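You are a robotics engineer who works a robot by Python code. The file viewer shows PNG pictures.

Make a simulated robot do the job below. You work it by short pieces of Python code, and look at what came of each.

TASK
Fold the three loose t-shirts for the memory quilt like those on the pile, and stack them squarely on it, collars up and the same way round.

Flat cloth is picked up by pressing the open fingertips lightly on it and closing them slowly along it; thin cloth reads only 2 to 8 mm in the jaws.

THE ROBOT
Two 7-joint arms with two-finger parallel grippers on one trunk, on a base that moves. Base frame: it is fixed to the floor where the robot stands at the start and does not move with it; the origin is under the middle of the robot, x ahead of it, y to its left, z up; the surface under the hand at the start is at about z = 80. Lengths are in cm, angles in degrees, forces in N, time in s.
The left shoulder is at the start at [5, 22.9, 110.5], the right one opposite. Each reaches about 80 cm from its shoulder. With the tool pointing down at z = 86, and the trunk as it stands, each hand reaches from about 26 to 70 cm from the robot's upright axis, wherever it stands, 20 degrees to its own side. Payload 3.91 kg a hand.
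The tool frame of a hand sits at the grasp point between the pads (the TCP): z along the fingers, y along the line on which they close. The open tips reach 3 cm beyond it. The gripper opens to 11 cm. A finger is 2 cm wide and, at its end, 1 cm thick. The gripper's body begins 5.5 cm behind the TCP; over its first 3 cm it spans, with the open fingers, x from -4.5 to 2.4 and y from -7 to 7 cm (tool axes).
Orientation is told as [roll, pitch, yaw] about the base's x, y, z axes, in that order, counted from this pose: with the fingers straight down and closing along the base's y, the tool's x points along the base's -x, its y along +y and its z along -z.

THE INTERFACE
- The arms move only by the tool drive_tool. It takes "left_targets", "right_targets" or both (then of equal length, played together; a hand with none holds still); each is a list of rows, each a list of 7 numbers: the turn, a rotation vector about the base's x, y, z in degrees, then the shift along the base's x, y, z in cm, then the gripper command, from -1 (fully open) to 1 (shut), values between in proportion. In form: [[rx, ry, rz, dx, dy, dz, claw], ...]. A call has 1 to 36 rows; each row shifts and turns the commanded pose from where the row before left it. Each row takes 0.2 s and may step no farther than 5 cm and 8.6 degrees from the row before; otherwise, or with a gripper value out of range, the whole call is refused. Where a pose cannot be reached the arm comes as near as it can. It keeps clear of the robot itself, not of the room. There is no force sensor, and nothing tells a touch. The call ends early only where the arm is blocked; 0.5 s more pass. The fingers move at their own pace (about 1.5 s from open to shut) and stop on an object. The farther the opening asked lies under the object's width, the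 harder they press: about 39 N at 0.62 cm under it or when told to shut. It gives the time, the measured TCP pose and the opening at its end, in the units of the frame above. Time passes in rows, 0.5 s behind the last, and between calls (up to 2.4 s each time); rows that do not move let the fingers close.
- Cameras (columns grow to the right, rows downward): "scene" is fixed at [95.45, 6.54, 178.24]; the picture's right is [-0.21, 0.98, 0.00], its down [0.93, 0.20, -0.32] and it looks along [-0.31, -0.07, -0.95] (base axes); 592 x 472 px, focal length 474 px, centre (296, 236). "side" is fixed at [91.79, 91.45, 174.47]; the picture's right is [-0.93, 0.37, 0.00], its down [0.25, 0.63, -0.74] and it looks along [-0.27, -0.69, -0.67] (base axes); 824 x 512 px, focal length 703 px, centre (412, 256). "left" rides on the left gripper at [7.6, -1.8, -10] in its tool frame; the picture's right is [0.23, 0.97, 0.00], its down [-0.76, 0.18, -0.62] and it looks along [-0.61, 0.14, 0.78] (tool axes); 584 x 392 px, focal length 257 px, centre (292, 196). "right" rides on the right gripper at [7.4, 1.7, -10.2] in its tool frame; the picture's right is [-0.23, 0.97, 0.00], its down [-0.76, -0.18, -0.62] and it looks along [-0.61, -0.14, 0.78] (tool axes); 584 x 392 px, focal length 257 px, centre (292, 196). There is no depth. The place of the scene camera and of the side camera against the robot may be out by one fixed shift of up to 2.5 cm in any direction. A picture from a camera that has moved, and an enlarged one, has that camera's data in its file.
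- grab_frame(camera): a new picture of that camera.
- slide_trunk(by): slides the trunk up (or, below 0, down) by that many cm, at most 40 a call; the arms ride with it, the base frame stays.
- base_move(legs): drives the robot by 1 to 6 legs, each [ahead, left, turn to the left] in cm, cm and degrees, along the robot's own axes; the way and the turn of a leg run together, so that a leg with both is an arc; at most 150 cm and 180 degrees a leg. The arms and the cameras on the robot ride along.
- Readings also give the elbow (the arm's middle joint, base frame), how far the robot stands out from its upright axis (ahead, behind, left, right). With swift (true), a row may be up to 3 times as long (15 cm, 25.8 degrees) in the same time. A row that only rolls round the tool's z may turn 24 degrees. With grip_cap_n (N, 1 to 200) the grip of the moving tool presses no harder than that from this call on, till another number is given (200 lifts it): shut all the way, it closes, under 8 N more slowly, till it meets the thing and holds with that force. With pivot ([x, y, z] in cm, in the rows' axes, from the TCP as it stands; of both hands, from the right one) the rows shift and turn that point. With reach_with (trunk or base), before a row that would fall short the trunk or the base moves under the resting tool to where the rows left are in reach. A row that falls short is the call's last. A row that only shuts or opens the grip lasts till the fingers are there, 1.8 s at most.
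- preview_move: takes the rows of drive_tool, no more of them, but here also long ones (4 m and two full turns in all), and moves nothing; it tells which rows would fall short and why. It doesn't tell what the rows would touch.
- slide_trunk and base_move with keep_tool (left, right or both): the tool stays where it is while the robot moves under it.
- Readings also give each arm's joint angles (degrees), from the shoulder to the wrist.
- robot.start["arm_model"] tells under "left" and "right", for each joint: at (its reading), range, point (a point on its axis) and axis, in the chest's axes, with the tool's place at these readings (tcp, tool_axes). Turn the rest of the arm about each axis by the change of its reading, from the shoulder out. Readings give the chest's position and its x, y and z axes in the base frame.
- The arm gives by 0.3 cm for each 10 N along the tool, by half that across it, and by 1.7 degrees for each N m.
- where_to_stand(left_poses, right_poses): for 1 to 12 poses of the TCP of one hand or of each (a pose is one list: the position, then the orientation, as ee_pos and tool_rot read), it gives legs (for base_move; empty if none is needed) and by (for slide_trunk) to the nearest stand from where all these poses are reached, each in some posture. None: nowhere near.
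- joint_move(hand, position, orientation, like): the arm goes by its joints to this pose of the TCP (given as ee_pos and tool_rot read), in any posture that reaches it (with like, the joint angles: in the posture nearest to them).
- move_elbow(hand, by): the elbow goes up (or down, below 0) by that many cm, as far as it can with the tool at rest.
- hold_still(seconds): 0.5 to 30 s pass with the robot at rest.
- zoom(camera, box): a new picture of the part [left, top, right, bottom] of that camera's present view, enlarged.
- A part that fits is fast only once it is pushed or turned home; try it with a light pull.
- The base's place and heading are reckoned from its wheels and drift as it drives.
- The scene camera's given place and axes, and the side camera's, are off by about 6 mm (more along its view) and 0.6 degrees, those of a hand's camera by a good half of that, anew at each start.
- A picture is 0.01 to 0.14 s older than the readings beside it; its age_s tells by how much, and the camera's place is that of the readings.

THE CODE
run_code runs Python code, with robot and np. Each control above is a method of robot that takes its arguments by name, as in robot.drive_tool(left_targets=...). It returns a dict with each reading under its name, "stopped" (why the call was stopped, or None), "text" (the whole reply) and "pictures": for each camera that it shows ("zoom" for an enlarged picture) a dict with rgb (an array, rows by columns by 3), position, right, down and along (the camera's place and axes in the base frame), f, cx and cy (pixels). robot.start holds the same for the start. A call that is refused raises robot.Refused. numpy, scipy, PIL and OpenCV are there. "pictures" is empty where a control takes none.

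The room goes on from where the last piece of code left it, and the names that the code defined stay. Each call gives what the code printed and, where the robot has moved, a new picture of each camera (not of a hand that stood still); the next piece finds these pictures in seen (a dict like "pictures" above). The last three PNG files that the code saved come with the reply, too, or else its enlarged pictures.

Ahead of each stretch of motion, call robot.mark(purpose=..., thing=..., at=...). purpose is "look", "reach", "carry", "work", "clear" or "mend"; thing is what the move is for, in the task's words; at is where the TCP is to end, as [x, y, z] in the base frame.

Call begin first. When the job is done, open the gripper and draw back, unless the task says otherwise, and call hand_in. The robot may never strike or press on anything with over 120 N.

Request:
begin()

```text
The code runs in /workdir/runs/start0.
t: 0.0
left_ee_pos: [46.38, 19.03, 109.44]
left_tool_rot: [0.1, 0.0, 0.1]
left_gripper_width: 10.99
left_joint angles: [99.5, 38.2, -70.2, 92.0, 99.2, -115.2, 57.2]
left_elbow: [30.0, 40.54, 115.31]
right_ee_pos: [36.77, -19.49, 104.79]
right_tool_rot: [0.0, -0.1, 0.0]
right_gripper_width: 11.01
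right_joint angles: [88.0, 48.0, -60.4, 118.5, -77.0, 115.2, -106.9]
right_elbow: [27.29, -44.86, 110.75]
trunk travel left (down, up): [-32.5, 17.8]
robot x, y, heading: [-0.16, -0.28, -0.2]
stands out: [51.1, 29.5, 47.7, 51.6]
chest position: [-0.09, 0.01, 110.54]
chest axes: [[1.0, 0.0, 0.0], [0.0, 1.0, 0.0], [0.0, 0.0, 1.0]]
at 0 s; pictures: scene, right, left, side
```

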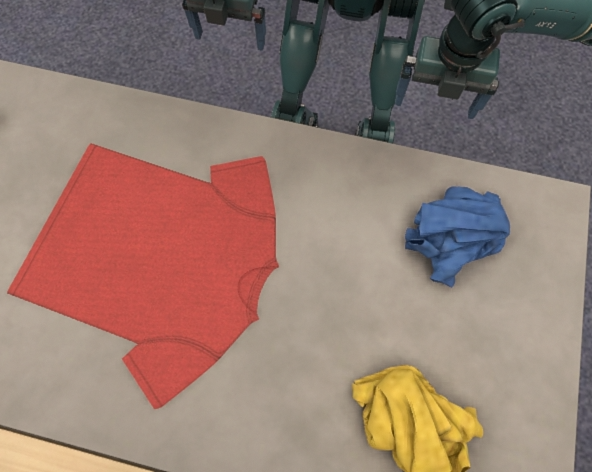

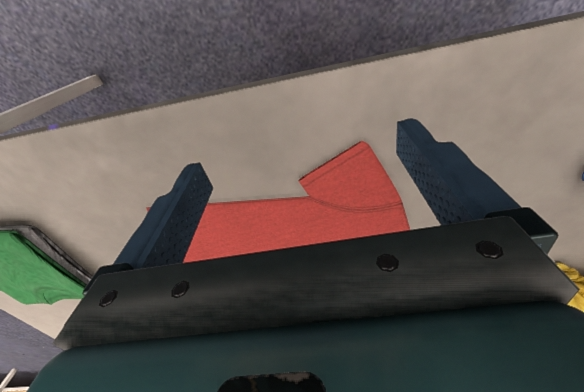

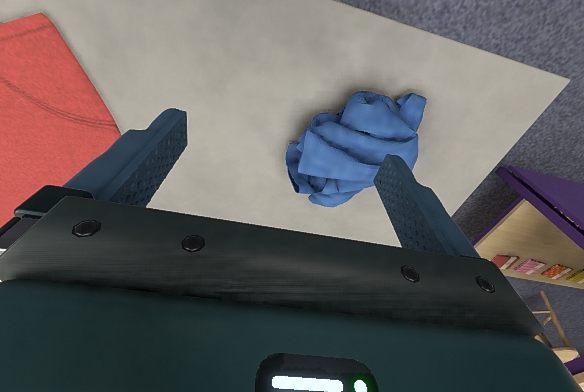

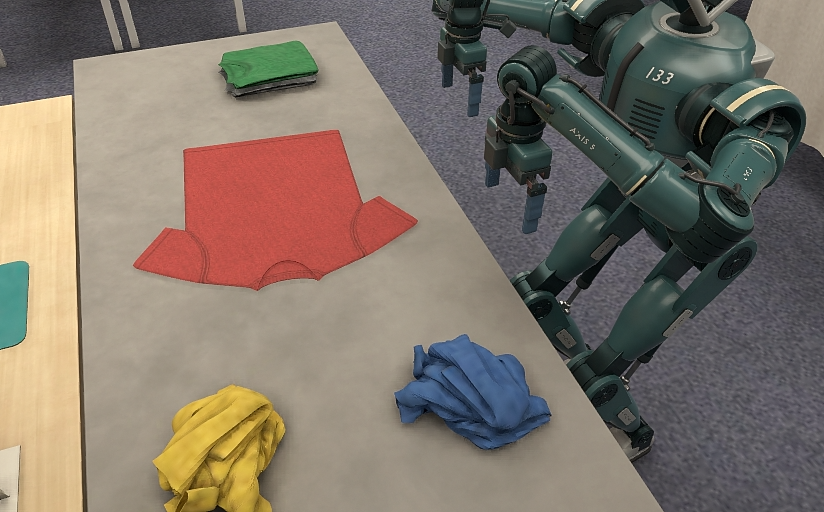

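```python
from PIL import Image
import json
print(robot.start.keys())
for k,v in robot.start['pictures'].items():
    print(k,{a:(b if a!='rgb' else b.shape) for a,b in v.items()})
print(robot.start['arm_model'])
z=robot.zoom(camera='side',box=[200,20,340,110])
Image.fromarray(z['pictures']['zoom']['rgb']).save('pile.png')
print({a:(b if a!='rgb' else b.shape) for a,b in z['pictures']['zoom'].items()})
zp=z['pictures']['zoom']
z=robot.zoom(camera='right',box=[0,200,130,320])
Image.fromarray(z['pictures']['zoom']['rgb']).save('pile2.png')
zp2=z['pictures']['zoom']
z=robot.zoom(camera='scene',box=[0,120,320,420])
Image.fromarray(z['pictures']['zoom']['rgb']).save('red.png')
zr=z['pictures']['zoom']
```

```text
dict_keys(['stopped', 'text', 't', 'left_ee_pos', 'left_tool_rot', 'left_gripper_width', 'left_joint angles', 'left_elbow', 'right_ee_pos', 'right_tool_rot', 'right_gripper_width', 'right_joint angles', 'right_elbow', 'trunk travel left (down, up)', 'robot x, y, heading', 'stands out', 'chest position', 'chest axes', 'pictures', 'arm_model'])
scene {'position': array([ 95.45,   6.54, 178.24]), 'right': array([-0.2086,  0.978 ,  0.    ]), 'down': array([ 0.9279,  0.1979, -0.316 ]), 'along': array([-0.3091, -0.0659, -0.9488]), 'f': 473.6, 'cx': 296.0, 'cy': 236.0, 'age_s': 0.04, 'rgb': (472, 592, 3)}
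right {'position': array([ 29.37, -17.58, 115.08]), 'right': array([2.266e-01, 9.740e-01, 2.000e-04]), 'down': array([ 0.7615, -0.1772,  0.6234]), 'along': array([ 0.6072, -0.1412, -0.7819]), 'f': 256.6, 'cx': 292.0, 'cy': 196.0, 'age_s': 0.027, 'rgb': (392, 584, 3)}
left {'position': array([ 38.86,  17.16, 119.44]), 'right': array([-0.2282,  0.9736,  0.0015]), 'down': array([0.7605, 0.1773, 0.6246]), 'along': array([ 0.6079,  0.1437, -0.7809]), 'f': 256.6, 'cx': 292.0, 'cy': 196.0, 'age_s': 0.036, 'rgb': (392, 584, 3)}
side {'position': array([ 91.79,  91.45, 174.47]), 'right': array([-0.929 ,  0.3701,  0.    ]), 'down': array([ 0.2492,  0.6255, -0.7394]), 'along': array([-0.2737, -0.6869, -0.6733]), 'f': 703.4, 'cx': 412.0, 'cy': 256.0, 'age_s': 0.042, 'rgb': (512, 824, 3)}
{'left': {'at': [99.47, 38.18, -70.18, 91.96, 99.17, -115.17, 57.23], 'range': [[-66.0, 170.0], [-23.0, 147.0], [-147.0, 147.0], [2.0, 144.0], [-164.0, 164.0], [-115.0, 115.0], [-172.0, 172.0]], 'point': [[5.0, 16.46, 0.0], [5.0, 22.9, 0.0], [12.21, 28.65, 1.2], [30.07, 40.58, 4.87], [36.37, 34.47, 9.24], [46.39, 18.96, 17.92], [46.39, 18.96, 12.42]], 'axis': [[0.0, -1.0, 0.0], [-0.1645, 0.0, 0.9864], [-0.7754, -0.6181, -0.1293], [0.3614, -0.2665, -0.8935], [-0.4909, 0.7603, -0.4254], [-0.8402, -0.5423, 0.0003], [0.0002, 0.0003, 1.0]], 'slides': [False, False, False, False, False, False, False], 'tcp': [46.38, 18.95, -1.08], 'tool_axes': [[-1.0, -0.0012, 0.0002], [-0.0012, 1.0, -0.0003], [-0.0002, -0.0003, -1.0]]}, 'right': {'at': [87.96, 47.96, -60.39, 118.52, -76.97, 115.16, -106.89], 'range': [[-66.0, 170.0], [-23.0, 147.0], [-147.0, 147.0], [2.0, 144.0], [-164.0, 164.0], [-115.0, 115.0], [-172.0, 172.0]], 'point': [[5.0, -16.46, 0.0], [5.0, -22.9, 0.0], [11.22, -29.81, -0.22], [27.07, -44.76, 0.2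], [31.41, -37.19, 4.69], [36.77, -19.52, 13.36], [36.77, -19.52, 7.86]], 'axis': [[0.0, -1.0, 0.0], [-0.0355, 0.0, -0.9994], [0.6693, -0.7426, -0.0238], [-0.3358, -0.3309, 0.8819], [0.2629, 0.8662, 0.425], [-0.9569, 0.2903, 0.0002], [-0.0002, -0.0001, -1.0]], 'slides': [False, False, False, False, False, False, False], 'tcp': [36.76, -19.52, -5.64], 'tool_axes': [[-1.0, -0.0002, 0.0002], [-0.0002, 1.0, -0.0001], [-0.0002, -0.0001, -1.0]]}}
{'position': array([ 91.79,  91.45, 174.47]), 'right': array([-0.929 ,  0.3701,  0.    ]), 'down': array([ 0.2492,  0.6255, -0.7394]), 'along': array([-0.2737, -0.6869, -0.6733]), 'f': 4001.3, 'cx': 1219.8, 'cy': 1342.6, 'age_s': 0.042, 'rgb': (512, 824, 3)}
at 0 s; pictures: pile.png, pile2.png, red.png
```

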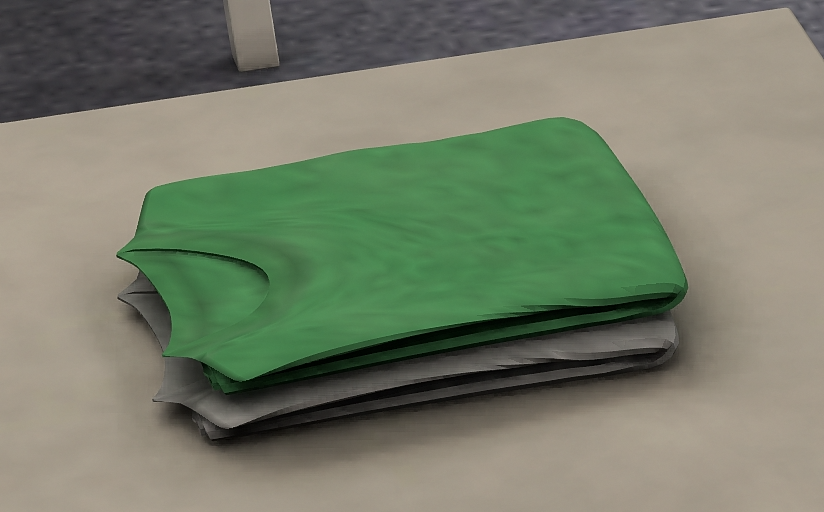

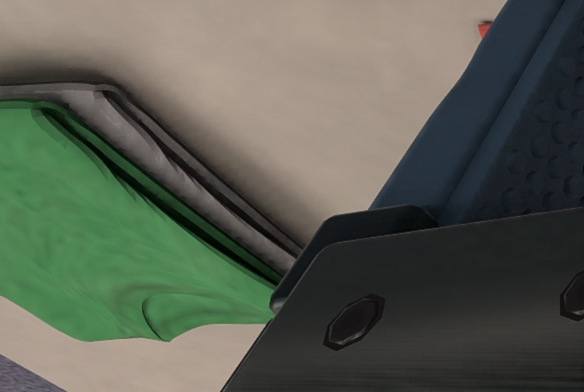

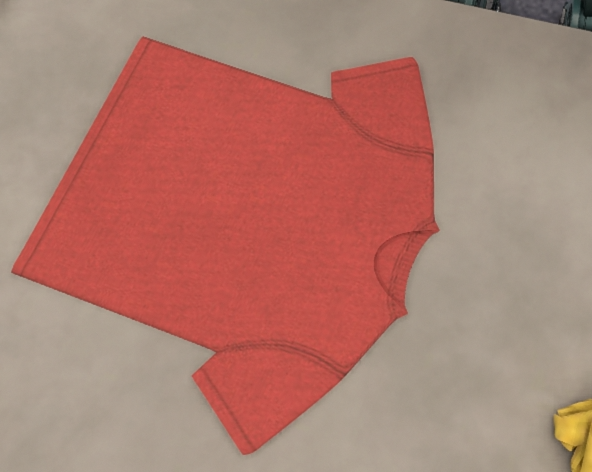

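```python
import cv2
def ray(c,u,v):
    d=np.array(c['along'])+np.array(c['right'])*(u-c['cx'])/c['f']+np.array(c['down'])*(v-c['cy'])/c['f']
    return d
def px2(c,u,v,z=80.):
    d=ray(c,u,v);p=np.array(c['position']);return p+d*(z-p[2])/d[2]
def proj(c,P):
    q=np.asarray(P,float)-np.array(c['position'])
    a=q@np.array(c['along'])
    return np.stack([c['cx']+c['f']*(q@np.array(c['right']))/a,c['cy']+c['f']*(q@np.array(c['down']))/a],-1)
def tri(obs):
    A=np.zeros((3,3));b=np.zeros(3)
    for c,u,v in obs:
        d=ray(c,u,v);d/=np.linalg.norm(d);M=np.eye(3)-np.outer(d,d);A+=M;b+=M@np.array(c['position'])
    P=np.linalg.solve(A,b)
    return P,[np.round(proj(c,P)-[u,v],1).tolist() for c,u,v in obs]
def ortho(c,xr,yr,z=80.,s=8,grid=10,name=None):
    # view from above: image up=+x, left=+y
    xs=np.arange(xr[1],xr[0],-1/s);ys=np.arange(yr[1],yr[0],-1/s)
    X,Y=np.meshgrid(xs,ys,indexing='ij')
    uv=proj(c,np.stack([X,Y,np.full_like(X,z)],-1)).astype(np.float32)
    im=cv2.remap(np.ascontiguousarray(c['rgb']),uv[...,0]-0.5,uv[...,1]-0.5,cv2.INTER_CUBIC)
    if grid:
        ov=im.copy()
        for x in np.arange(np.ceil(xr[0]/grid)*grid,xr[1],grid):
            r=int(round((xr[1]-x)*s));cv2.line(ov,(0,r),(im.shape[1],r),(255,255,255),1)
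        for y in np.arange(np.ceil(yr[0]/grid)*grid,yr[1],grid):
            r=int(round((yr[1]-y)*s));cv2.line(ov,(r,0),(r,im.shape[0]),(255,255,255),1)
        im=cv2.addWeighted(im,0.7,ov,0.3,0)
        for x in np.arange(np.ceil(xr[0]/grid)*grid,xr[1],grid):
            r=int(round((xr[1]-x)*s));cv2.putText(im,str(int(x)),(2,r-2),cv2.FONT_HERSHEY_SIMPLEX,0.45,(255,255,0),1)
        for y in np.arange(np.ceil(yr[0]/grid)*grid,yr[1],grid):
            r=int(round((yr[1]-y)*s));cv2.putText(im,str(int(y)),(r+2,12),cv2.FONT_HERSHEY_SIMPLEX,0.45,(255,255,0),1)
    if name: Image.fromarray(im).save(name)
    return im
S0=robot.start['pictures']
ortho(S0['scene'],(15,125),(-110,80),s=6,name='o1.png')
ortho(S0['side'],(15,125),(-130,70),s=6,name='o2.png')
z=robot.zoom(camera='scene',box=[215,245,315,335])
Image.fromarray(z['pictures']['zoom']['rgb']).save('neck.png')
```

```text
at 0 s; pictures: o1.png, o2.png, neck.png
```

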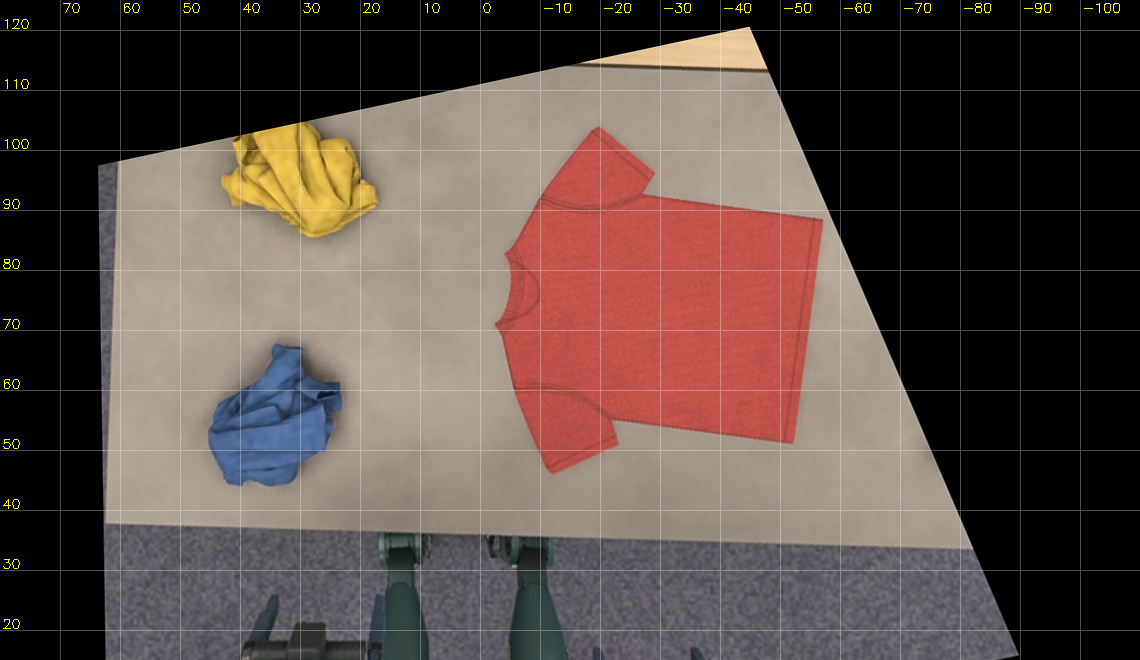

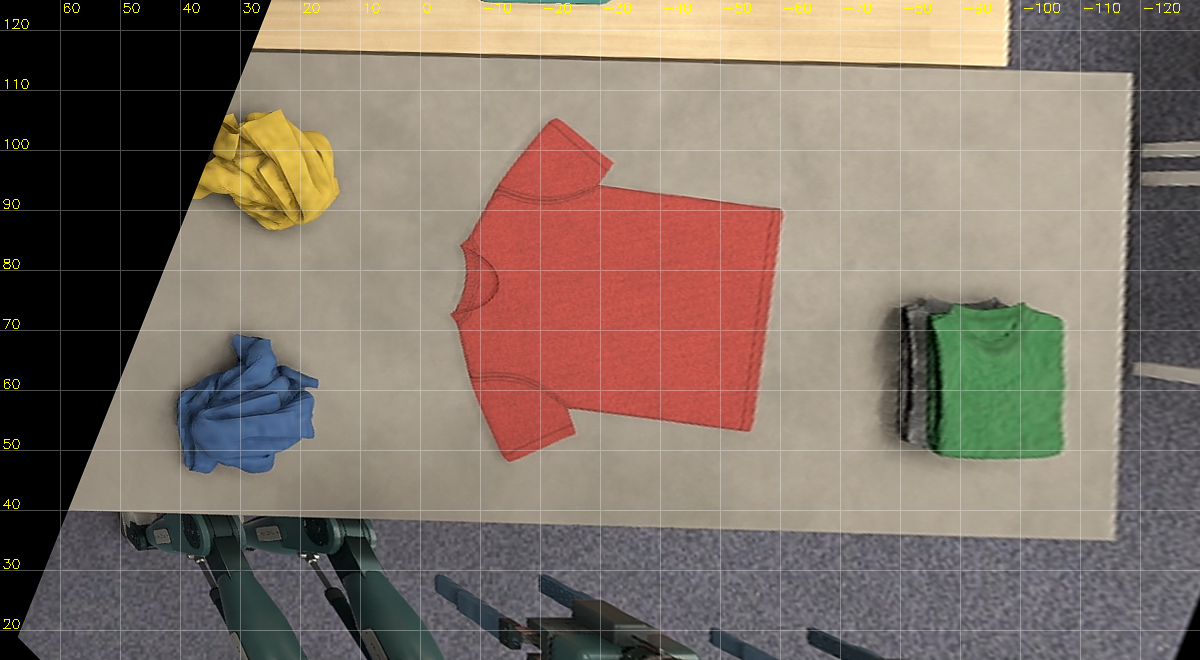

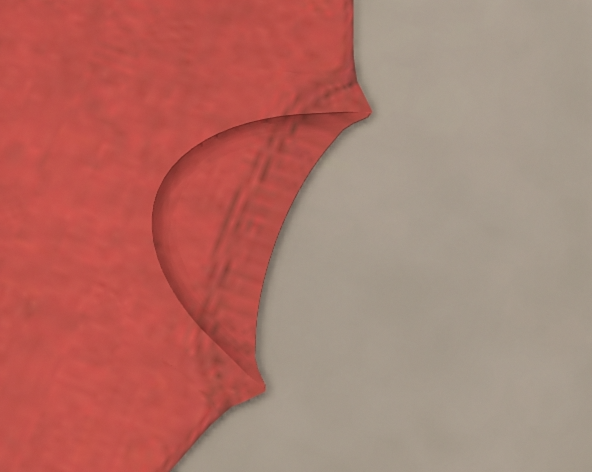

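```python
def Z(cam,box,name=None):
    z=robot.zoom(camera=cam,box=box)['pictures']['zoom']
    if name: Image.fromarray(z['rgb']).save(name)
    return z
za=Z('side',[420,60,600,250],'a.png')
zb=Z('scene',[170,0,510,160],'b.png')
zc=Z('side',[490,100,824,480],'c.png')
from scipy.spatial.transform import Rotation as Rot
R0=np.array([[-1,0,0],[0,1,0],[0,0,-1.]])
def Rtool(rpy): return Rot.from_euler('xyz',rpy,degrees=True).as_matrix()@R0
for h in ['left','right']:
    p=np.array(robot.start[h+'_ee_pos']);R=Rtool(robot.start[h+'_tool_rot'])
    for s in (-1,1):
        P=p+R@np.array([0,6*s,3]);print(h,s,P.round(1),proj(za,P).round(0),proj(zb,P).round(0))
print(tri([(S0['left'],44,13),(S0['right'],362,140)]))
```

```text
left -1 [ 46.4  13.  106.4] [370. 358.] [384. 197.]
left 1 [ 46.4  25.  106.5] [469. 481.] [504. 218.]
right -1 [ 36.8 -25.5 101.8] [251.  93.] [50. 85.]
right 1 [ 36.8 -13.5 101.8] [319. 171.] [154. 104.]
(array([ 47.80287401, -11.56342174,  81.3101258 ]), [[-0.2, 0.5], [0.0, -0.4]])
at 0 s; pictures: a.png, b.png, c.png
```

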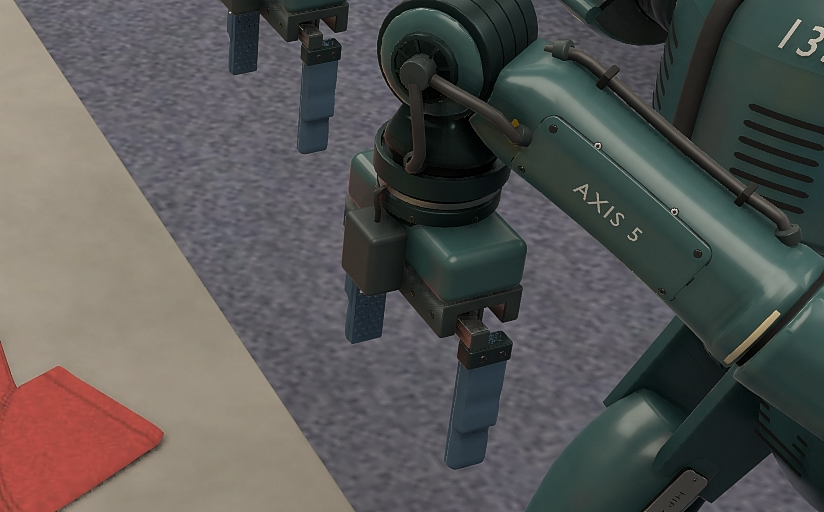

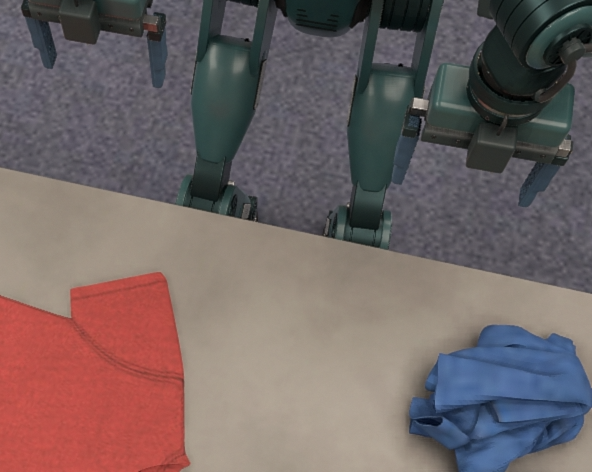

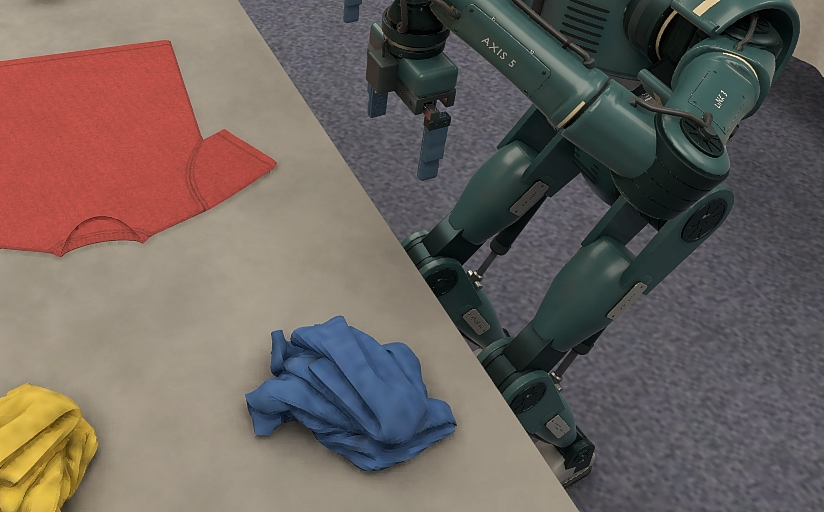

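```python
def redmask(rgb):
    r=rgb.astype(float);return ((r[...,0]>1.45*r[...,1])&(r[...,0]>1.45*r[...,2])&(r[...,0]>70))
zs=Z('side',[120,110,430,305])
zl=Z('left',[0,0,146,196],'a.png')
zr2=Z('right',[130,120,430,270],'b.png')
for nm,c in [('scene',zr),('side',zs),('left',zl),('right',zr2)]:
    m=redmask(c['rgb']).astype(np.uint8)
    m=cv2.morphologyEx(m,cv2.MORPH_CLOSE,np.ones((3,3)))
    cs,_=cv2.findContours(m,cv2.RETR_EXTERNAL,cv2.CHAIN_APPROX_NONE)
    cc=max(cs,key=cv2.contourArea)
    ap=cv2.approxPolyDP(cc,3,True)[:,0]
    print(nm,[(tuple(int(t) for t in a),px2(c,a[0]+.5,a[1]+.5,81)[:2].round(1).tolist()) for a in ap])
Image.fromarray(zs['rgb']).save('c.png')
```

```text
scene [((142, 37), [51.7, -51.4]), ((12, 272), [88.5, -56.2]), ((213, 350), [92.7, -27.0]), ((214, 354), [93.1, -26.8]), ((192, 377), [96.4, -28.6]), ((239, 450), [103.5, -20.2]), ((250, 453), [103.6, -18.7]), ((332, 388), [94.0, -10.9]), ((386, 328), [85.3, -6.1]), ((407, 313), [82.9, -3.9]), ((404, 291), [80.2, -4.9]), ((409, 270), [77.3, -4.9]), ((421, 246), [73.8, -4.1]), ((438, 231), [71.3, -2.3]), ((433, 216), [69.4, -3.5]), ((433, 147), [59.7, -5.7]), ((418, 66), [47.9, -10.6]), ((412, 57), [46.6, -11.8]), ((334, 71), [51.2, -22.3]), ((331, 97), [55.2, -21.7]), ((327, 98), [55.5, -22.2])]
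side [((786, 290), [48.6, -13.7]), ((685, 225), [53.2, -24.6]), ((642, 244), [57.4, -23.5]), ((576, 52), [53.7, -53.4]), ((184, 100), [89.0, -58.8]), ((171, 106), [90.3, -58.3]), ((176, 313), [94.1, -28.7]), ((170, 316), [94.6, -28.5]), ((123, 309), [97.9, -30.8]), ((47, 394), [104.5, -22.8]), ((39, 409), [105.2, -21.3]), ((54, 419), [104.3, -19.8]), ((200, 453), [94.9, -12.2]), ((337, 465), [85.9, -7.3]), ((365, 475), [84.3, -5.6]), ((380, 463), [83.0, -6.4]), ((432, 446), [79.1, -6.7]), ((496, 440), [74.7, -5.6]), ((528, 447), [72.7, -4.0]), ((548, 430), [70.9, -5.2]), ((677, 370), [59.9, -7.9]), ((775, 306), [50.2, -12.1])]
left [((83, 25), [47.9, -12.0]), ((0, 48), [50.3, -17.5]), ((0, 391), [81.4, -30.1]), ((64, 391), [80.0, -24.2]), ((90, 370), [76.7, -20.9]), ((122, 373), [76.4, -18.1]), ((210, 303), [66.6, -8.6]), ((242, 270), [62.8, -5.4]), ((218, 221), [59.0, -6.5]), ((105, 44), [48.6, -11.0])]
right [((545, 263), [68.9, -3.7]), ((521, 190), [59.1, -6.2]), ((468, 101), [49.4, -10.3]), ((450, 90), [48.2, -11.6]), ((329, 165), [52.8, -21.8]), ((345, 198), [56.5, -21.2]), ((150, 212), [54.1, -38.5]), ((103, 327), [68.3, -50.6])]
at 0 s; pictures: a.png, b.png, c.png
```

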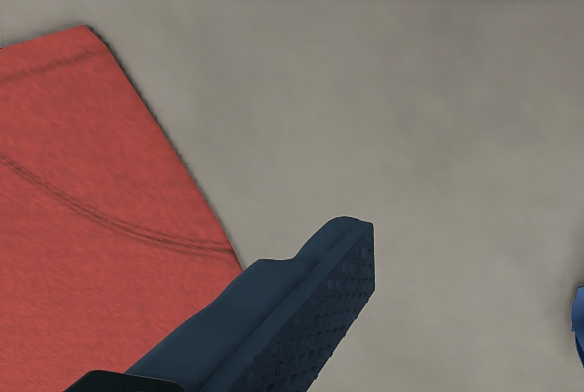

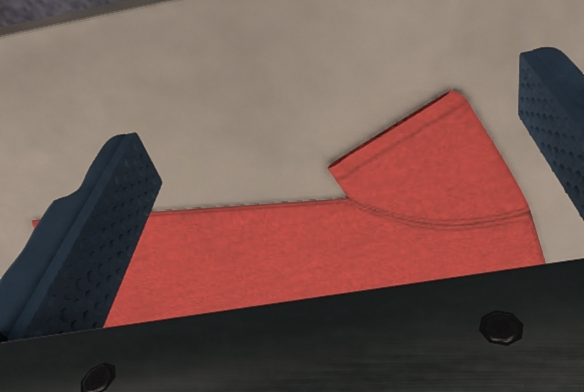

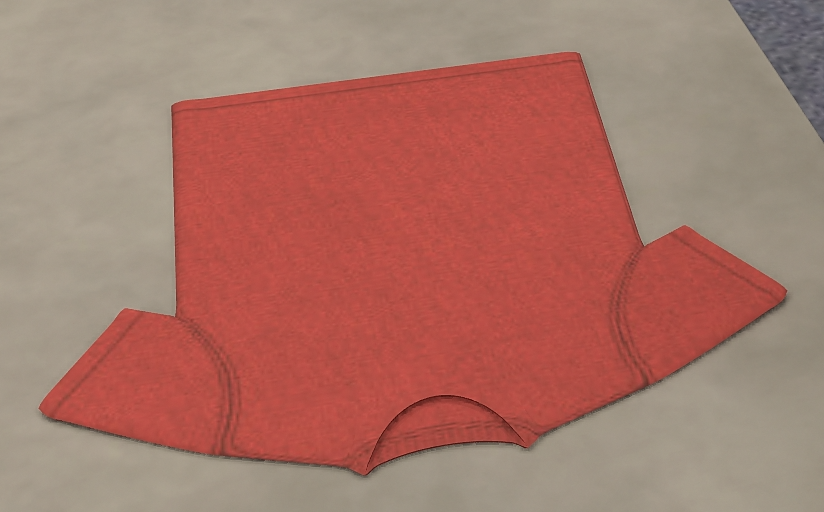

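```python
from scipy.optimize import least_squares
def toolP(h,v,st=None):
    st=st or robot.start
    return np.array(st[h+'_ee_pos'])+Rtool(st[h+'_tool_rot'])@np.array(v,float)
for c,h in [(zl,'left'),(zr2,'right'),(S0['left'],'left'),(S0['right'],'right')]:
    print(h,[(x,y,proj(c,toolP(h,[x,y,3])).round(0).tolist()) for y in(-5.5,5.5) for x in (1,-1)])
t1=Z('side',[515,205,555,245],'a.png')
t2=Z('scene',[385,70,505,130],'b.png')
t3=Z('scene',[175,10,285,60],'c.png')
for nm,c,h in [('t1',t1,'left'),('t2',t2,'left'),('t3',t3,'right')]:
    print(nm,[(x,y,proj(c,toolP(h,[x,y,3])).round(0).tolist()) for y in(-6.5,-5.5,5.5,6.5) for x in (1,-1)])
```

```text
left [(1, -5.5, [394.0, 249.0]), (-1, -5.5, [394.0, 313.0]), (1, 5.5, [776.0, 329.0]), (-1, 5.5, [748.0, 382.0])]
right [(1, -5.5, [127.0, 130.0]), (-1, -5.5, [155.0, 181.0]), (1, 5.5, [495.0, 51.0]), (-1, 5.5, [495.0, 114.0])]
left [(1, -5.5, [197.0, 124.0]), (-1, -5.5, [197.0, 157.0]), (1, 5.5, [388.0, 165.0]), (-1, 5.5, [374.0, 191.0])]
right [(1, -5.5, [195.0, 161.0]), (-1, -5.5, [210.0, 187.0]), (1, 5.5, [384.0, 121.0]), (-1, 5.5, [384.0, 153.0])]
t1 [(1, -6.5, [-52.0, -195.0]), (-1, -6.5, [-196.0, -159.0]), (1, -5.5, [-16.0, -150.0]), (-1, -5.5, [-160.0, -114.0]), (1, 5.5, [420.0, 383.0]), (-1, 5.5, [267.0, 425.0]), (1, 6.5, [462.0, 435.0]), (-1, 6.5, [309.0, 478.0])]
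t2 [(1, -6.5, [19.0, 273.0]), (-1, -6.5, [10.0, 321.0]), (1, -5.5, [46.0, 278.0]), (-1, -5.5, [38.0, 326.0]), (1, 5.5, [356.0, 334.0]), (-1, 5.5, [350.0, 382.0]), (1, 6.5, [384.0, 339.0]), (-1, 6.5, [379.0, 387.0])]
t3 [(1, -6.5, [121.0, 240.0]), (-1, -6.5, [106.0, 284.0]), (1, -5.5, [148.0, 244.0]), (-1, -5.5, [133.0, 289.0]), (1, 5.5, [441.0, 296.0]), (-1, 5.5, [428.0, 341.0]), (1, 6.5, [467.0, 301.0]), (-1, 6.5, [455.0, 346.0])]
at 0 s; pictures: a.png, b.png, c.png
```

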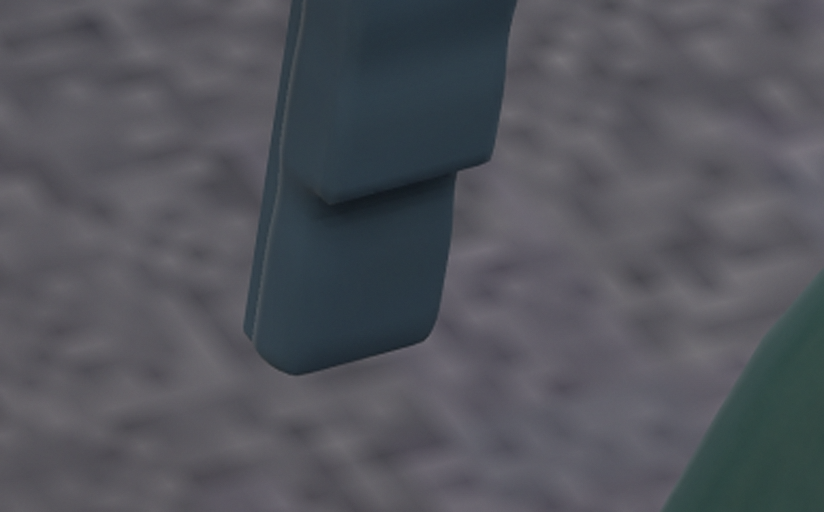

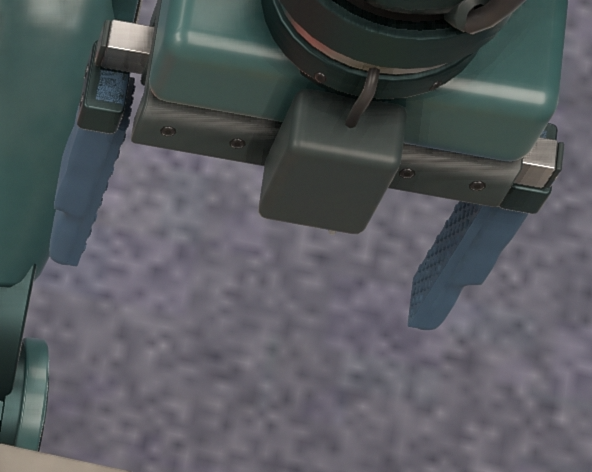

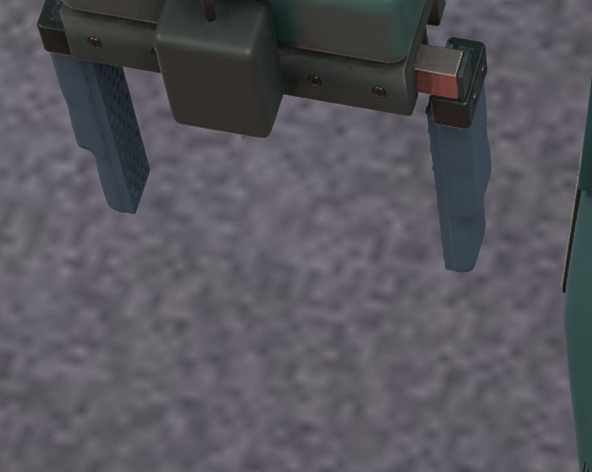

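```python
feat={
 'nst':[('scene',zr,415,57),('side',zs,787,291),('left',zl,88,25),('right',zr2,455,90)],
 'nsi':[('scene',zr,331,72),('side',zs,685,225),('right',zr2,329,166)],
 'nap':[('scene',zr,331,99),('side',zs,644,246),('right',zr2,346,198)],
 'nh':[('scene',zr,143,37),('side',zs,580,53),('right',zr2,32,220)],
 'fh':[('scene',zr,11,272),('side',zs,171,104)],
 'fap':[('scene',zr,215,352),('side',zs,176,316)],
 'fsi':[('scene',zr,192,376),('side',zs,124,308)],
 'fst':[('scene',zr,246,455),('side',zs,39,410)],
 'fn':[('scene',zr,407,316),('side',zs,365,476)],
 'nn':[('scene',zr,439,231),('side',zs,529,448)],
 'nss':[('scene',zr,434,154),('side',zs,650,384),('left',zl,233,252),('right',zr2,529,212)],
 'tc':[('scene',S0['scene'],591,185),('left',S0['left'],571,78)],
}
known=[('left',zl,373,222,toolP('left',[1,-5.5,3])),('left',zl,374,290,toolP('left',[-1,-5.5,3])),
 ('left',S0['left'],386,154,toolP('left',[1,5.5,3])),('left',S0['left'],373,181,toolP('left',[-1,5.5,3])),
 ('right',zr2,135,133,toolP('right',[1,-5.5,3])),('right',zr2,161,182,toolP('right',[-1,-5.5,3])),
 ('right',zr2,519,55,toolP('right',[1,5.5,3])),('right',zr2,519,112,toolP('right',[-1,5.5,3])),
 ('side',t1,243,333,toolP('left',[-1,5.5,3])),
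 ('side',za,345,342,toolP('left',[-1,-5.5,3])),('side',za,229,74,toolP('right',[-1,-5.5,3])),('side',za,297,147,toolP('right',[-1,5.5,3])),
 ('scene',t2,77,266,toolP('left',[-1,-5.5,3])),('scene',t2,408,326,toolP('left',[-1,5.5,3])),
 ('scene',t3,135,213,toolP('right',[-1,-5.5,3])),('scene',t3,445,269,toolP('right',[-1,5.5,3]))]
cams=['scene','side','left','right']
def adj(c,d):
    R=Rot.from_rotvec(d[3:],degrees=True).as_matrix();o=dict(c)
    o['position']=np.array(c['position'])+d[:3]
    for k in('right','down','along'):o[k]=R@np.array(c[k])
    return o
names=list(feat)
def res(x,vb=False):
    D={c:x[6*i:6*i+6].copy() for i,c in enumerate(cams)};sh=x[24:27];zt=x[27];r=[]
    for c in cams:
        s=(0.6,0.5) if c in('scene','side') else (0.35,0.3)
        r+=list(D[c][:3]/s[0])+list(D[c][3:]/s[1])
    r+=list(sh/1.5)
    D['scene'][:3]+=sh;D['side'][:3]+=sh
    for i,n in enumerate(names):
        P=np.array([x[28+2*i],x[29+2*i],zt+(0 if n=='tc' else 0.4)])
        for cn,c,u,v in feat[n]:
            e=(proj(adj(c,D[cn]),P)-[u,v])/c['f']*S0[cn]['f']/0.7
            r+=list(e)
            if vb: print(n,cn,e.round(1))
    for cn,c,u,v,P in known:
        e=(proj(adj(c,D[cn]),P)-[u,v])/c['f']*S0[cn]['f']/(1.5 if cn in('left','right') else 0.6);r+=list(e)
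        if vb: print('k',cn,e.round(1))
    return np.array(r) if not vb else D
x0=np.zeros(28+2*len(names));x0[27]=80
for i,n in enumerate(names):x0[28+2*i:30+2*i]=px2(*feat[n][0][1:])[:2]
sol=least_squares(res,x0);DC=res(sol.x,True);print(DC,sol.x[24:28],sol.cost)
cov=np.linalg.inv(sol.jac.T@sol.jac);print('sd z',cov[27,27]**.5)
RP={n:sol.x[28+2*i:30+2*i] for i,n in enumerate(names)};print({k:v.round(1).tolist() for k,v in RP.items()})
```

```text
nst scene [-0.4  0.4]
nst side [0.6 0.7]
nst left [-0.3  0.4]
nst right [-0.1 -0.5]
nsi scene [1.  0.5]
nsi side [-0.3  0.9]
nsi right [-1.2 -0.4]
nap scene [ 0.2 -0.6]
nap side [-0.3 -1. ]
nap right [0.6 0.4]
nh scene [ 0.8 -0.5]
nh side [-0.2 -0.1]
nh right [-0.3  0.8]
fh scene [-0.3  0.2]
fh side [0.4 0.3]
fap scene [ 0.4 -0.1]
fap side [-0.3 -0.6]
fsi scene [-0.8  0.4]
fsi side [0.9 1. ]
fst scene [-0.5  0. ]
fst side [0.4 0.7]
fn scene [ 0.7 -1.2]
fn side [-1.3 -0.2]
nn scene [ 0.7 -0.6]
nn side [-0.8 -0.5]
nss scene [-0.1  0.5]
nss side [-1.2 -0. ]
nss left [-0.3 -1. ]
nss right [ 0.8 -0.3]
tc scene [-0.6  0. ]
tc left [0.4 0.3]
k left [0.5 0.2]
k left [0.7 0.6]
k left [-0.  -0.4]
k left [-0.9  0.2]
k right [ 0.5 -0.9]
k right [0.9 0.3]
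k right [-0.4 -1. ]
k right [-0.9  1.6]
k side [-1.7 -1.5]
k side [3.2 1.1]
k side [ 1.9 -0.2]
k side [-1.6 -0.4]
k scene [1.1 0.5]
k scene [-0.3  0. ]
k scene [-0.2  0.4]
k scene [-1.4 -0.1]
{'scene': array([-0.65561754, -0.29999303, -3.21205381, -0.18726689, -0.61179798,
        0.19953816]), 'side': array([-0.58608154, -0.80241071, -1.37157306,  0.50073728,  0.05464796,
       -0.11231206]), 'left': array([ 0.6919524 ,  0.45893824, -0.02527183,  0.16190244,  0.2085545 ,
       -0.23590527]), 'right': array([ 0.08054885, -0.42706848, -0.44724557, -0.32926026, -0.00275003,
        0.24811988])} [-0.57486068 -0.51037202 -2.12204901 79.76137431] 40.193225700257166
sd z 0.13356075090189004
{'nst': [48.4, -11.8], 'nsi': [53.1, -22.6], 'nap': [57.0, -21.6], 'nh': [53.3, -50.5], 'fh': [89.3, -55.6], 'fap': [93.3, -26.6], 'fsi': [96.8, -28.6], 'fst': [104.1, -19.3], 'fn': [83.7, -4.2], 'nn': [72.2, -2.7], 'nss': [62.0, -5.8], 'tc': [40.0, 59.6]}
at 0 s; pictures: none, as the robot has not moved
```

```python
HC={}
for h in('left','right'):
    R=Rtool(robot.start[h+'_tool_rot']);HC[h]=np.r_[R.T@DC[h][:3],R.T@DC[h][3:]]
last=dict(robot.start)
def fix(c,name,st=None):
    if name in('scene','side'): return adj(c,DC[name])
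    st=st or last
    R=Rtool(st[name+'_tool_rot']);return adj(c,np.r_[R@HC[name][:3],R@HC[name][3:]])
C0={k:fix(v,k) for k,v in S0.items()}
def Z(cam,box,name=None):
    z=robot.zoom(camera=cam,box=box)['pictures']['zoom']
    if name: Image.fromarray(z['rgb']).save(name)
    return fix(z,cam)
def G(cam,name=None):
    z=robot.grab_frame(camera=cam)['pictures'][cam]
    if name: Image.fromarray(z['rgb']).save(name)
    return fix(z,cam)
ZT=79.9
print('knee',tri([(C0['scene'],376,132),(C0['side'],598,385)]),tri([(C0['scene'],290,113),(C0['side'],533,296)]))
print('thigh',tri([(C0['scene'],390,45),(C0['side'],668,285)]))
for u,v in[(74,60),(337,22),(663,511),(86,511)]:print('table',px2(C0['side'],u,v,ZT).round(1))
for u,v in[(0,61),(591,185),(577,470),(0,427)]:print('table',px2(C0['scene'],u,v,ZT).round(1))
cp=fix(zp,'side');cp2=fix(zp2,'right')
print('neckR',tri([(cp,165,356),(cp2,272,320)]),'neckL',tri([(cp,117,254),(cp2,168,341)]))
print('fold near corner',tri([(cp,684,285),(cp2,38,104)]))
for z in(84,85,86):
  print(z,[px2(cp,u,v,z)[:2].round(1).tolist() for u,v in[(117,254),(165,356),(147,189),(237,380),(575,119),(686,285)]])
print('bottom',[px2(cp,u,v,ZT+.3)[:2].round(1).tolist() for u,v in[(212,441),(668,362)]])
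print('purple',px2(C0['left'],497,170,0),px2(C0['left'],497,170,60),px2(C0['left'],470,255,0),px2(C0['left'],470,255,50))
a=Z('side',[205,30,265,105],'a.png');b=Z('side',[270,30,330,100],'b.png');c=Z('left',[430,130,584,392],'c.png')
```

```text
knee (array([12.85321514, 14.04112253, 39.78846138]), [[-0.2, 1.0], [1.1, -0.8]]) (array([ 14.77778519, -13.88692545,  43.86972806]), [[-0.3, 2.3], [2.3, -1.8]])
thigh (array([-5.70496681e-02,  1.19464179e+01,  6.56040134e+01]), [[0.2, -1.0], [-1.0, 0.8]])
table [ 110.9 -111.8   79.9]
table [  35.6 -108.5   79.9]
table [40.2 59.2 79.9]
table [115.3  29.3  79.9]
table [ 36.7 -79.7  79.9]
table [40.  59.6 79.9]
table [97.8 58.6 79.9]
table [113.3 -47.   79.9]
neckR (array([ 74.32574637, -79.71933365,  82.11223904]), [[0.1, -0.7], [0.3, -0.5]]) neckL (array([ 74.69758136, -88.9002026 ,  82.61137443]), [[0.7, 2.7], [-1.8, 1.3]])
fold near corner (array([ 51.0966851 , -74.71056249,  83.2937913 ]), [[1.6, 6.0], [-5.7, 3.6]])
84 [[74.9, -86.4], [74.7, -76.1], [72.4, -92.4], [72.1, -72.8], [51.6, -92.1], [51.2, -74.0]]
85 [[75.1, -84.4], [74.9, -74.3], [72.6, -90.3], [72.3, -71.0], [52.0, -90.0], [51.7, -72.1]]
86 [[75.3, -82.4], [75.1, -72.4], [72.8, -88.3], [72.6, -69.2], [52.5, -88.0], [52.1, -70.3]]
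bottom [[73.5, -74.8], [52.4, -74.2]]
purple [ 89.09203982 145.94212806   0.        ] [64.20059392 81.46606629 60.        ] [157.01303378 178.892609     0.        ] [107.83104292 111.36590051  50.        ]
at 0 s; pictures: a.png, b.png, c.png
```

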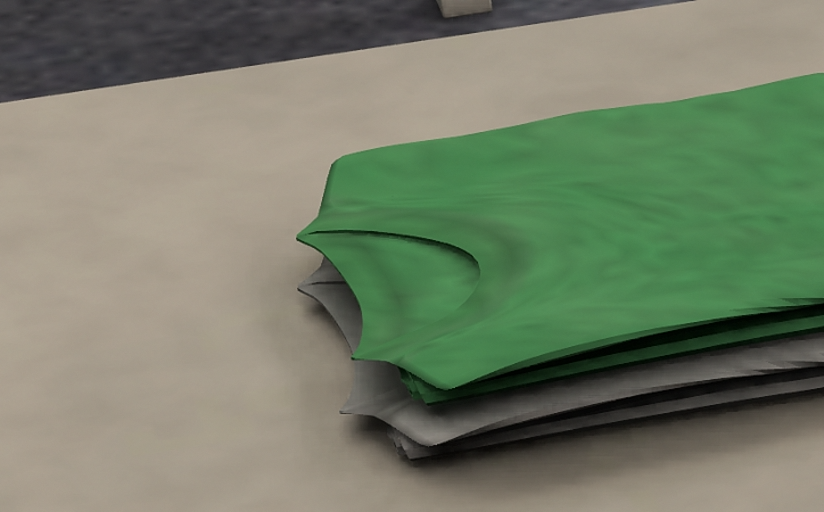

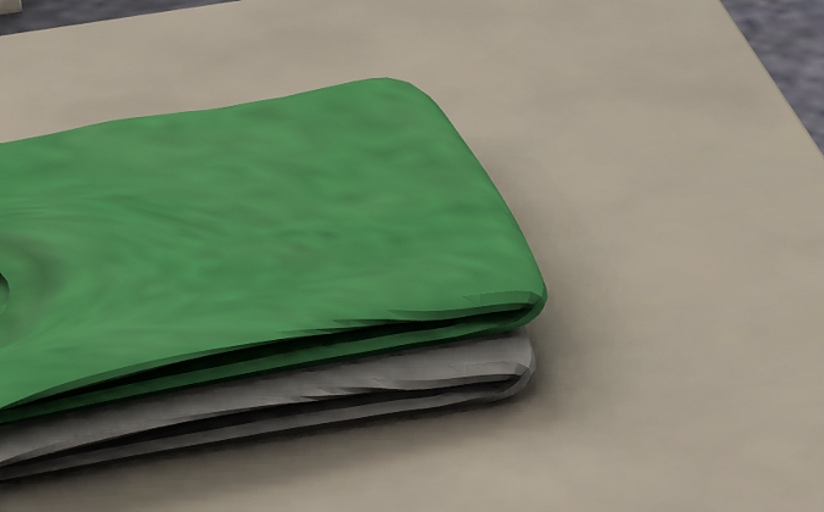

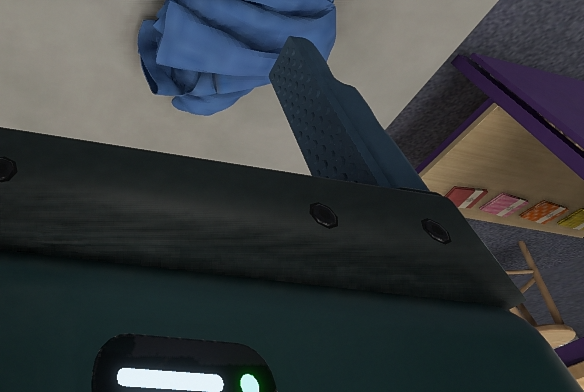

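```python
for z in(65,75,85):print('pelvis front',px2(C0['scene'],358,20,z).round(1))
for y in(0,):
    for uv in[(613,70),(606,100),(598,160),(600,190)]:
        d=ray(C0['side'],*uv);p=C0['side']['position'];print(uv,(p+d*(y-p[1])/d[1]).round(1))
AM=robot.start['arm_model']
def fk(h,q):
    m=AM[h];R=np.eye(3);t=np.zeros(3);pts=[]
    for i in range(7):
        a=np.array(m['axis'][i]);a/=np.linalg.norm(a);p=np.array(m['point'][i])
        pts.append(R@p+t)
        Ri=Rot.from_rotvec(a*np.radians(q[i]-m['at'][i])).as_matrix()
        t=R@(p-Ri@p)+t;R=R@Ri
    return R@np.array(m['tcp'])+t,R@np.array(m['tool_axes']).T,pts
def ik(h,P,R,base=(0,0,0),cz=110.5,q0=None):
    Rb=Rot.from_euler('z',base[2],degrees=True).as_matrix()
    p=Rb.T@(np.array(P,float)-[base[0],base[1],cz]);Rl=Rb.T@R
    q0=np.array(q0 if q0 is not None else AM[h]['at'],float);rg=np.array(AM[h]['range'])
    q0=np.clip(q0,rg[:,0]+.5,rg[:,1]-.5)
    def f(q):
        a,b,_=fk(h,q);return np.r_[a-p,Rot.from_matrix(b@Rl.T).as_rotvec()*20,(q-q0)*0.002]
    s=least_squares(f,q0,bounds=(rg[:,0],rg[:,1]))
    return s.x,np.linalg.norm(s.fun[:6]),Rb@fk(h,s.x)[2][3]+[base[0],base[1],cz]
def RT(yaw=0,fwd=0,side=0):
    # yaw about own axis first, then lean fingers forward (+x) by fwd and toward +y by side
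    return Rot.from_euler('x',side,degrees=True).as_matrix()@Rot.from_euler('y',-fwd,degrees=True).as_matrix()@Rot.from_euler('z',yaw,degrees=True).as_matrix()@R0
print(RT(0,30)[:,2],RT(0,0,30)[:,2])
for h in AM:
    pts=fk(h,AM[h]['at'])[2];print(np.linalg.norm(pts[3]-pts[1]),np.linalg.norm(pts[5]-pts[3]))
B=(21,-10,0)
for h,P,R in[('right',(88.5,-9,82.6),RT(0,25)),('right',(88.5,-9,82.6),RT(0,30)),('left',(63,-6,82.8),RT(0,0)),
  ('right',(95,-29,128),RT(-90,70)),('right',(95,-29,128),RT(90,70)),('left',(95,-1,128),RT(-90,70)),('left',(95,-1,128),RT(90,70)),
  ('right',(46,-29,84),RT(-90,0)),('right',(46,-29,84),RT(90,0)),('left',(46,-1,84),RT(-90,0)),('left',(46,-1,84),RT(90,0))]:
    q,e,el=ik(h,P,R,B);print(h,P,q.round(0),round(e,2),el.round(0))
```

```text
pelvis front [-6.9  1.7 65. ]
pelvis front [ 2.4  2.1 75. ]
pelvis front [11.6  2.5 85. ]
(613, 70) [ 17.    0.  113.9]
(606, 100) [ 17.1   0.  108.1]
(598, 160) [15.9  0.  94.7]
(600, 190) [13.7  0.  86.9]
[ 0.5        0.        -0.8660254] [ 0.         0.5       -0.8660254]
31.06129746163222 30.06774517651764
31.06419965168908 30.072133279832343
right (88.5, -9, 82.6) [  79.  -11.  -90.   25. -113.   62. -138.] 0.01 [ 55. -25. 105.]
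right (88.5, -9, 82.6) [  78.   -6.  -91.   36. -120.   60. -129.] 0.0 [ 56. -28. 104.]
left (63, -6, 82.8) [ 73.  22. -86. 100.  75. -90.  77.] 0.0 [ 54.  23. 102.]
right (95, -29, 128) [ 105.   19.  -65.   52. -134.   61.  -58.] 0.0 [ 55. -41. 119.]
right (95, -29, 128) [ 138.   15. -147.   69. -123.   23. -172.] 4.81 [ 47. -40. 132.]
left (95, -1, 128) [117.   7. -94.  43.  63. -54. -44.] 0.0 [ 54.  15. 124.]
left (95, -1, 128) [109.   7. -74.  43.  47. -60. 131.] 0.0 [ 55.  15. 121.]
right (46, -29, 84) [  55.   58.  -74.  144. -111.   96.   -8.] 0.72 [ 41. -58. 101.]
right (46, -29, 84) [ 123.   37. -147.  144. -102.   49. -172.] 0.78 [ 48. -51. 123.]
left (46, -1, 84) [ 75.  34. -95. 138.  72. -90.  15.] 0.0 [ 52.  28. 104.]
left (46, -1, 84) [  35.   31.  -59.  139.   55. -115.  172.] 2.1 [43. 27. 89.]
at 0 s; pictures: none, as the robot has not moved
```

```python
from scipy.spatial.transform import Slerp
HANDS=('left','right')
cmd={}
def claw(w): return float(np.clip(1-2*w/11,-1,1))
def upd(r,sync=False):
    global last
    last={**last,**{k:v for k,v in r.items() if k!='pictures'}}
    if r.get('stopped'): print('STOPPED',r['stopped'])
    if sync:
        for h in HANDS:
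            w=cmd[h][2] if h in cmd else 11
            R=Rtool(last[h+'_tool_rot']);cmd[h]=(np.array(last[h+'_ee_pos'])+3*R[:,2],R,w)
    return r
upd(robot.start,True)
def tip(h): return np.array(last[h+'_ee_pos'])+3*Rtool(last[h+'_tool_rot'])[:,2]
def status():
    for h in HANDS: print(h,'tip',tip(h).round(2),'cmd',cmd[h][0].round(2),'rot',last[h+'_tool_rot'],'w',last[h+'_gripper_width'],'q',last[h+'_joint angles'],'elbow',last[h+'_elbow'])
    print('t',last['t'],'base',last['robot x, y, heading'],'chest',last['chest position'])
def RY(yaw=0,tilt=0):  # tilt about the closing axis, then yaw
    return Rot.from_euler('z',yaw,degrees=True).as_matrix()@Rot.from_euler('y',-tilt,degrees=True).as_matrix()@R0
def tcp(p): return np.array(p[0])-3*p[1][:,2]
def interp(a,b,s):
    rv=Rot.from_matrix(b[1]@a[1].T).as_rotvec()
    return (np.array(a[0])+(np.array(b[0],float)-a[0])*s,Rot.from_rotvec(rv*s).as_matrix()@a[1],a[2]+(b[2]-a[2])*s)
def build(keys,step=4.0,ang=7.5):
    # keys: list of dicts {'left':(tip,R,w),'right':..., 'n':rows, 'step':}; None entries keep the last value
    hs=[h for h in HANDS if any(h in k for k in keys)]
    cur={h:cmd[h] for h in hs};out={h:[] for h in hs}
    for k in keys:
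        nx={}
        for h in hs:
            t=k.get(h,cur[h]);nx[h]=(np.array(t[0],float) if t[0] is not None else cur[h][0],t[1] if t[1] is not None else cur[h][1],t[2] if t[2] is not None else cur[h][2])
        n=k.get('n',1)
        for h in hs:
            a=np.degrees(Rot.from_matrix(nx[h][1]@cur[h][1].T).magnitude())
            n=max(n,int(np.ceil(np.linalg.norm(tcp(nx[h])-tcp(cur[h]))/k.get('step',step)-1e-6)),int(np.ceil(a/k.get('ang',ang)-1e-6)))
        for i in range(1,n+1):
            for h in hs:
                p=interp(cur[h],nx[h],i/n)
                if abs(nx[h][2]-cur[h][2])/n<0.35: # gripper: no tiny steps
                    p=(p[0],p[1],nx[h][2])
                out[h].append(p)
        cur=nx
    return out
def torows(h,poses,start):
    rows=[];c=start
    for p in poses:
        rows.append([float(x) for x in np.r_[Rot.from_matrix(p[1]@c[1].T).as_rotvec(degrees=True),tcp(p)-tcp(c),claw(p[2])]]);c=p
    return rows
def prev(keys,**kw):
    o=build(keys,**kw);n=len(next(iter(o.values())));k=int(np.ceil(n/36))
    idx=list(range(k-1,n,k));idx[-1]=n-1
    r=robot.preview_move(**{h+'_targets':torows(h,[o[h][i] for i in idx],cmd[h]) for h in o});print(n,'rows:',r['text'][:900]);return r
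def go(keys,step=4.0,ang=7.5,**kw):
    o=build(keys,step,ang);n=len(next(iter(o.values())))
    for i in range(0,n,36):
        r=robot.drive_tool(**{h+'_targets':torows(h,o[h][i:i+36],cmd[h]) for h in o},**kw)
        for h in o: cmd[h]=o[h][i:i+36][-1]
        upd(r)
        err=max(np.linalg.norm(tip(h)-cmd[h][0]) for h in o)
        if r.get('stopped') or err>1.5:
            print('ERR',err,r['text']);upd(r,True);raise RuntimeError('move fell short')
    return r
def mark(p,thing,at): robot.mark(purpose=p,thing=thing,at=[float(x) for x in at])
mark('reach','red t-shirt',[66.5,9,109.4])
r=upd(robot.base_move(legs=[[20,-10,0]]),True);print(r['text']);status()
```

```text
t: 2.0
left_ee_pos: [66.8, 8.71, 109.37]
left_tool_rot: [0.1, 0.0, 0.0]
left_gripper_width: 10.99
left_joint angles: [99.5, 38.2, -70.2, 92.0, 99.2, -115.2, 57.2]
left_elbow: [50.51, 30.2, 115.33]
right_ee_pos: [57.07, -29.82, 104.86]
right_tool_rot: [0.0, -0.1, -0.1]
right_gripper_width: 11.01
right_joint angles: [88.0, 48.0, -60.4, 118.5, -77.0, 115.2, -106.9]
right_elbow: [47.28, -55.01, 110.62]
trunk travel left (down, up): [-32.5, 17.8]
robot x, y, heading: [20.39, -10.26, -0.1]
stands out: [51.1, 29.5, 47.6, 51.7]
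chest position: [20.31, -10.26, 110.43]
chest axes: [[1.0, -0.0016, -0.0002], [0.0016, 1.0, 0.0001], [0.0002, -0.0001, 1.0]]
left tip [ 66.8    8.72 106.37] cmd [ 66.8    8.72 106.37] rot [0.1, 0.0, 0.0] w 10.99 q [99.5, 38.2, -70.2, 92.0, 99.2, -115.2, 57.2] elbow [50.51, 30.2, 115.33]
right tip [ 57.08 -29.82 101.86] cmd [ 57.08 -29.82 101.86] rot [0.0, -0.1, -0.1] w 11.01 q [88.0, 48.0, -60.4, 118.5, -77.0, 115.2, -106.9] elbow [47.28, -55.01, 110.62]
t 2.0 base [20.39, -10.26, -0.1] chest [20.31, -10.26, 110.43]
at 2 s; pictures: scene, right, left, side
```

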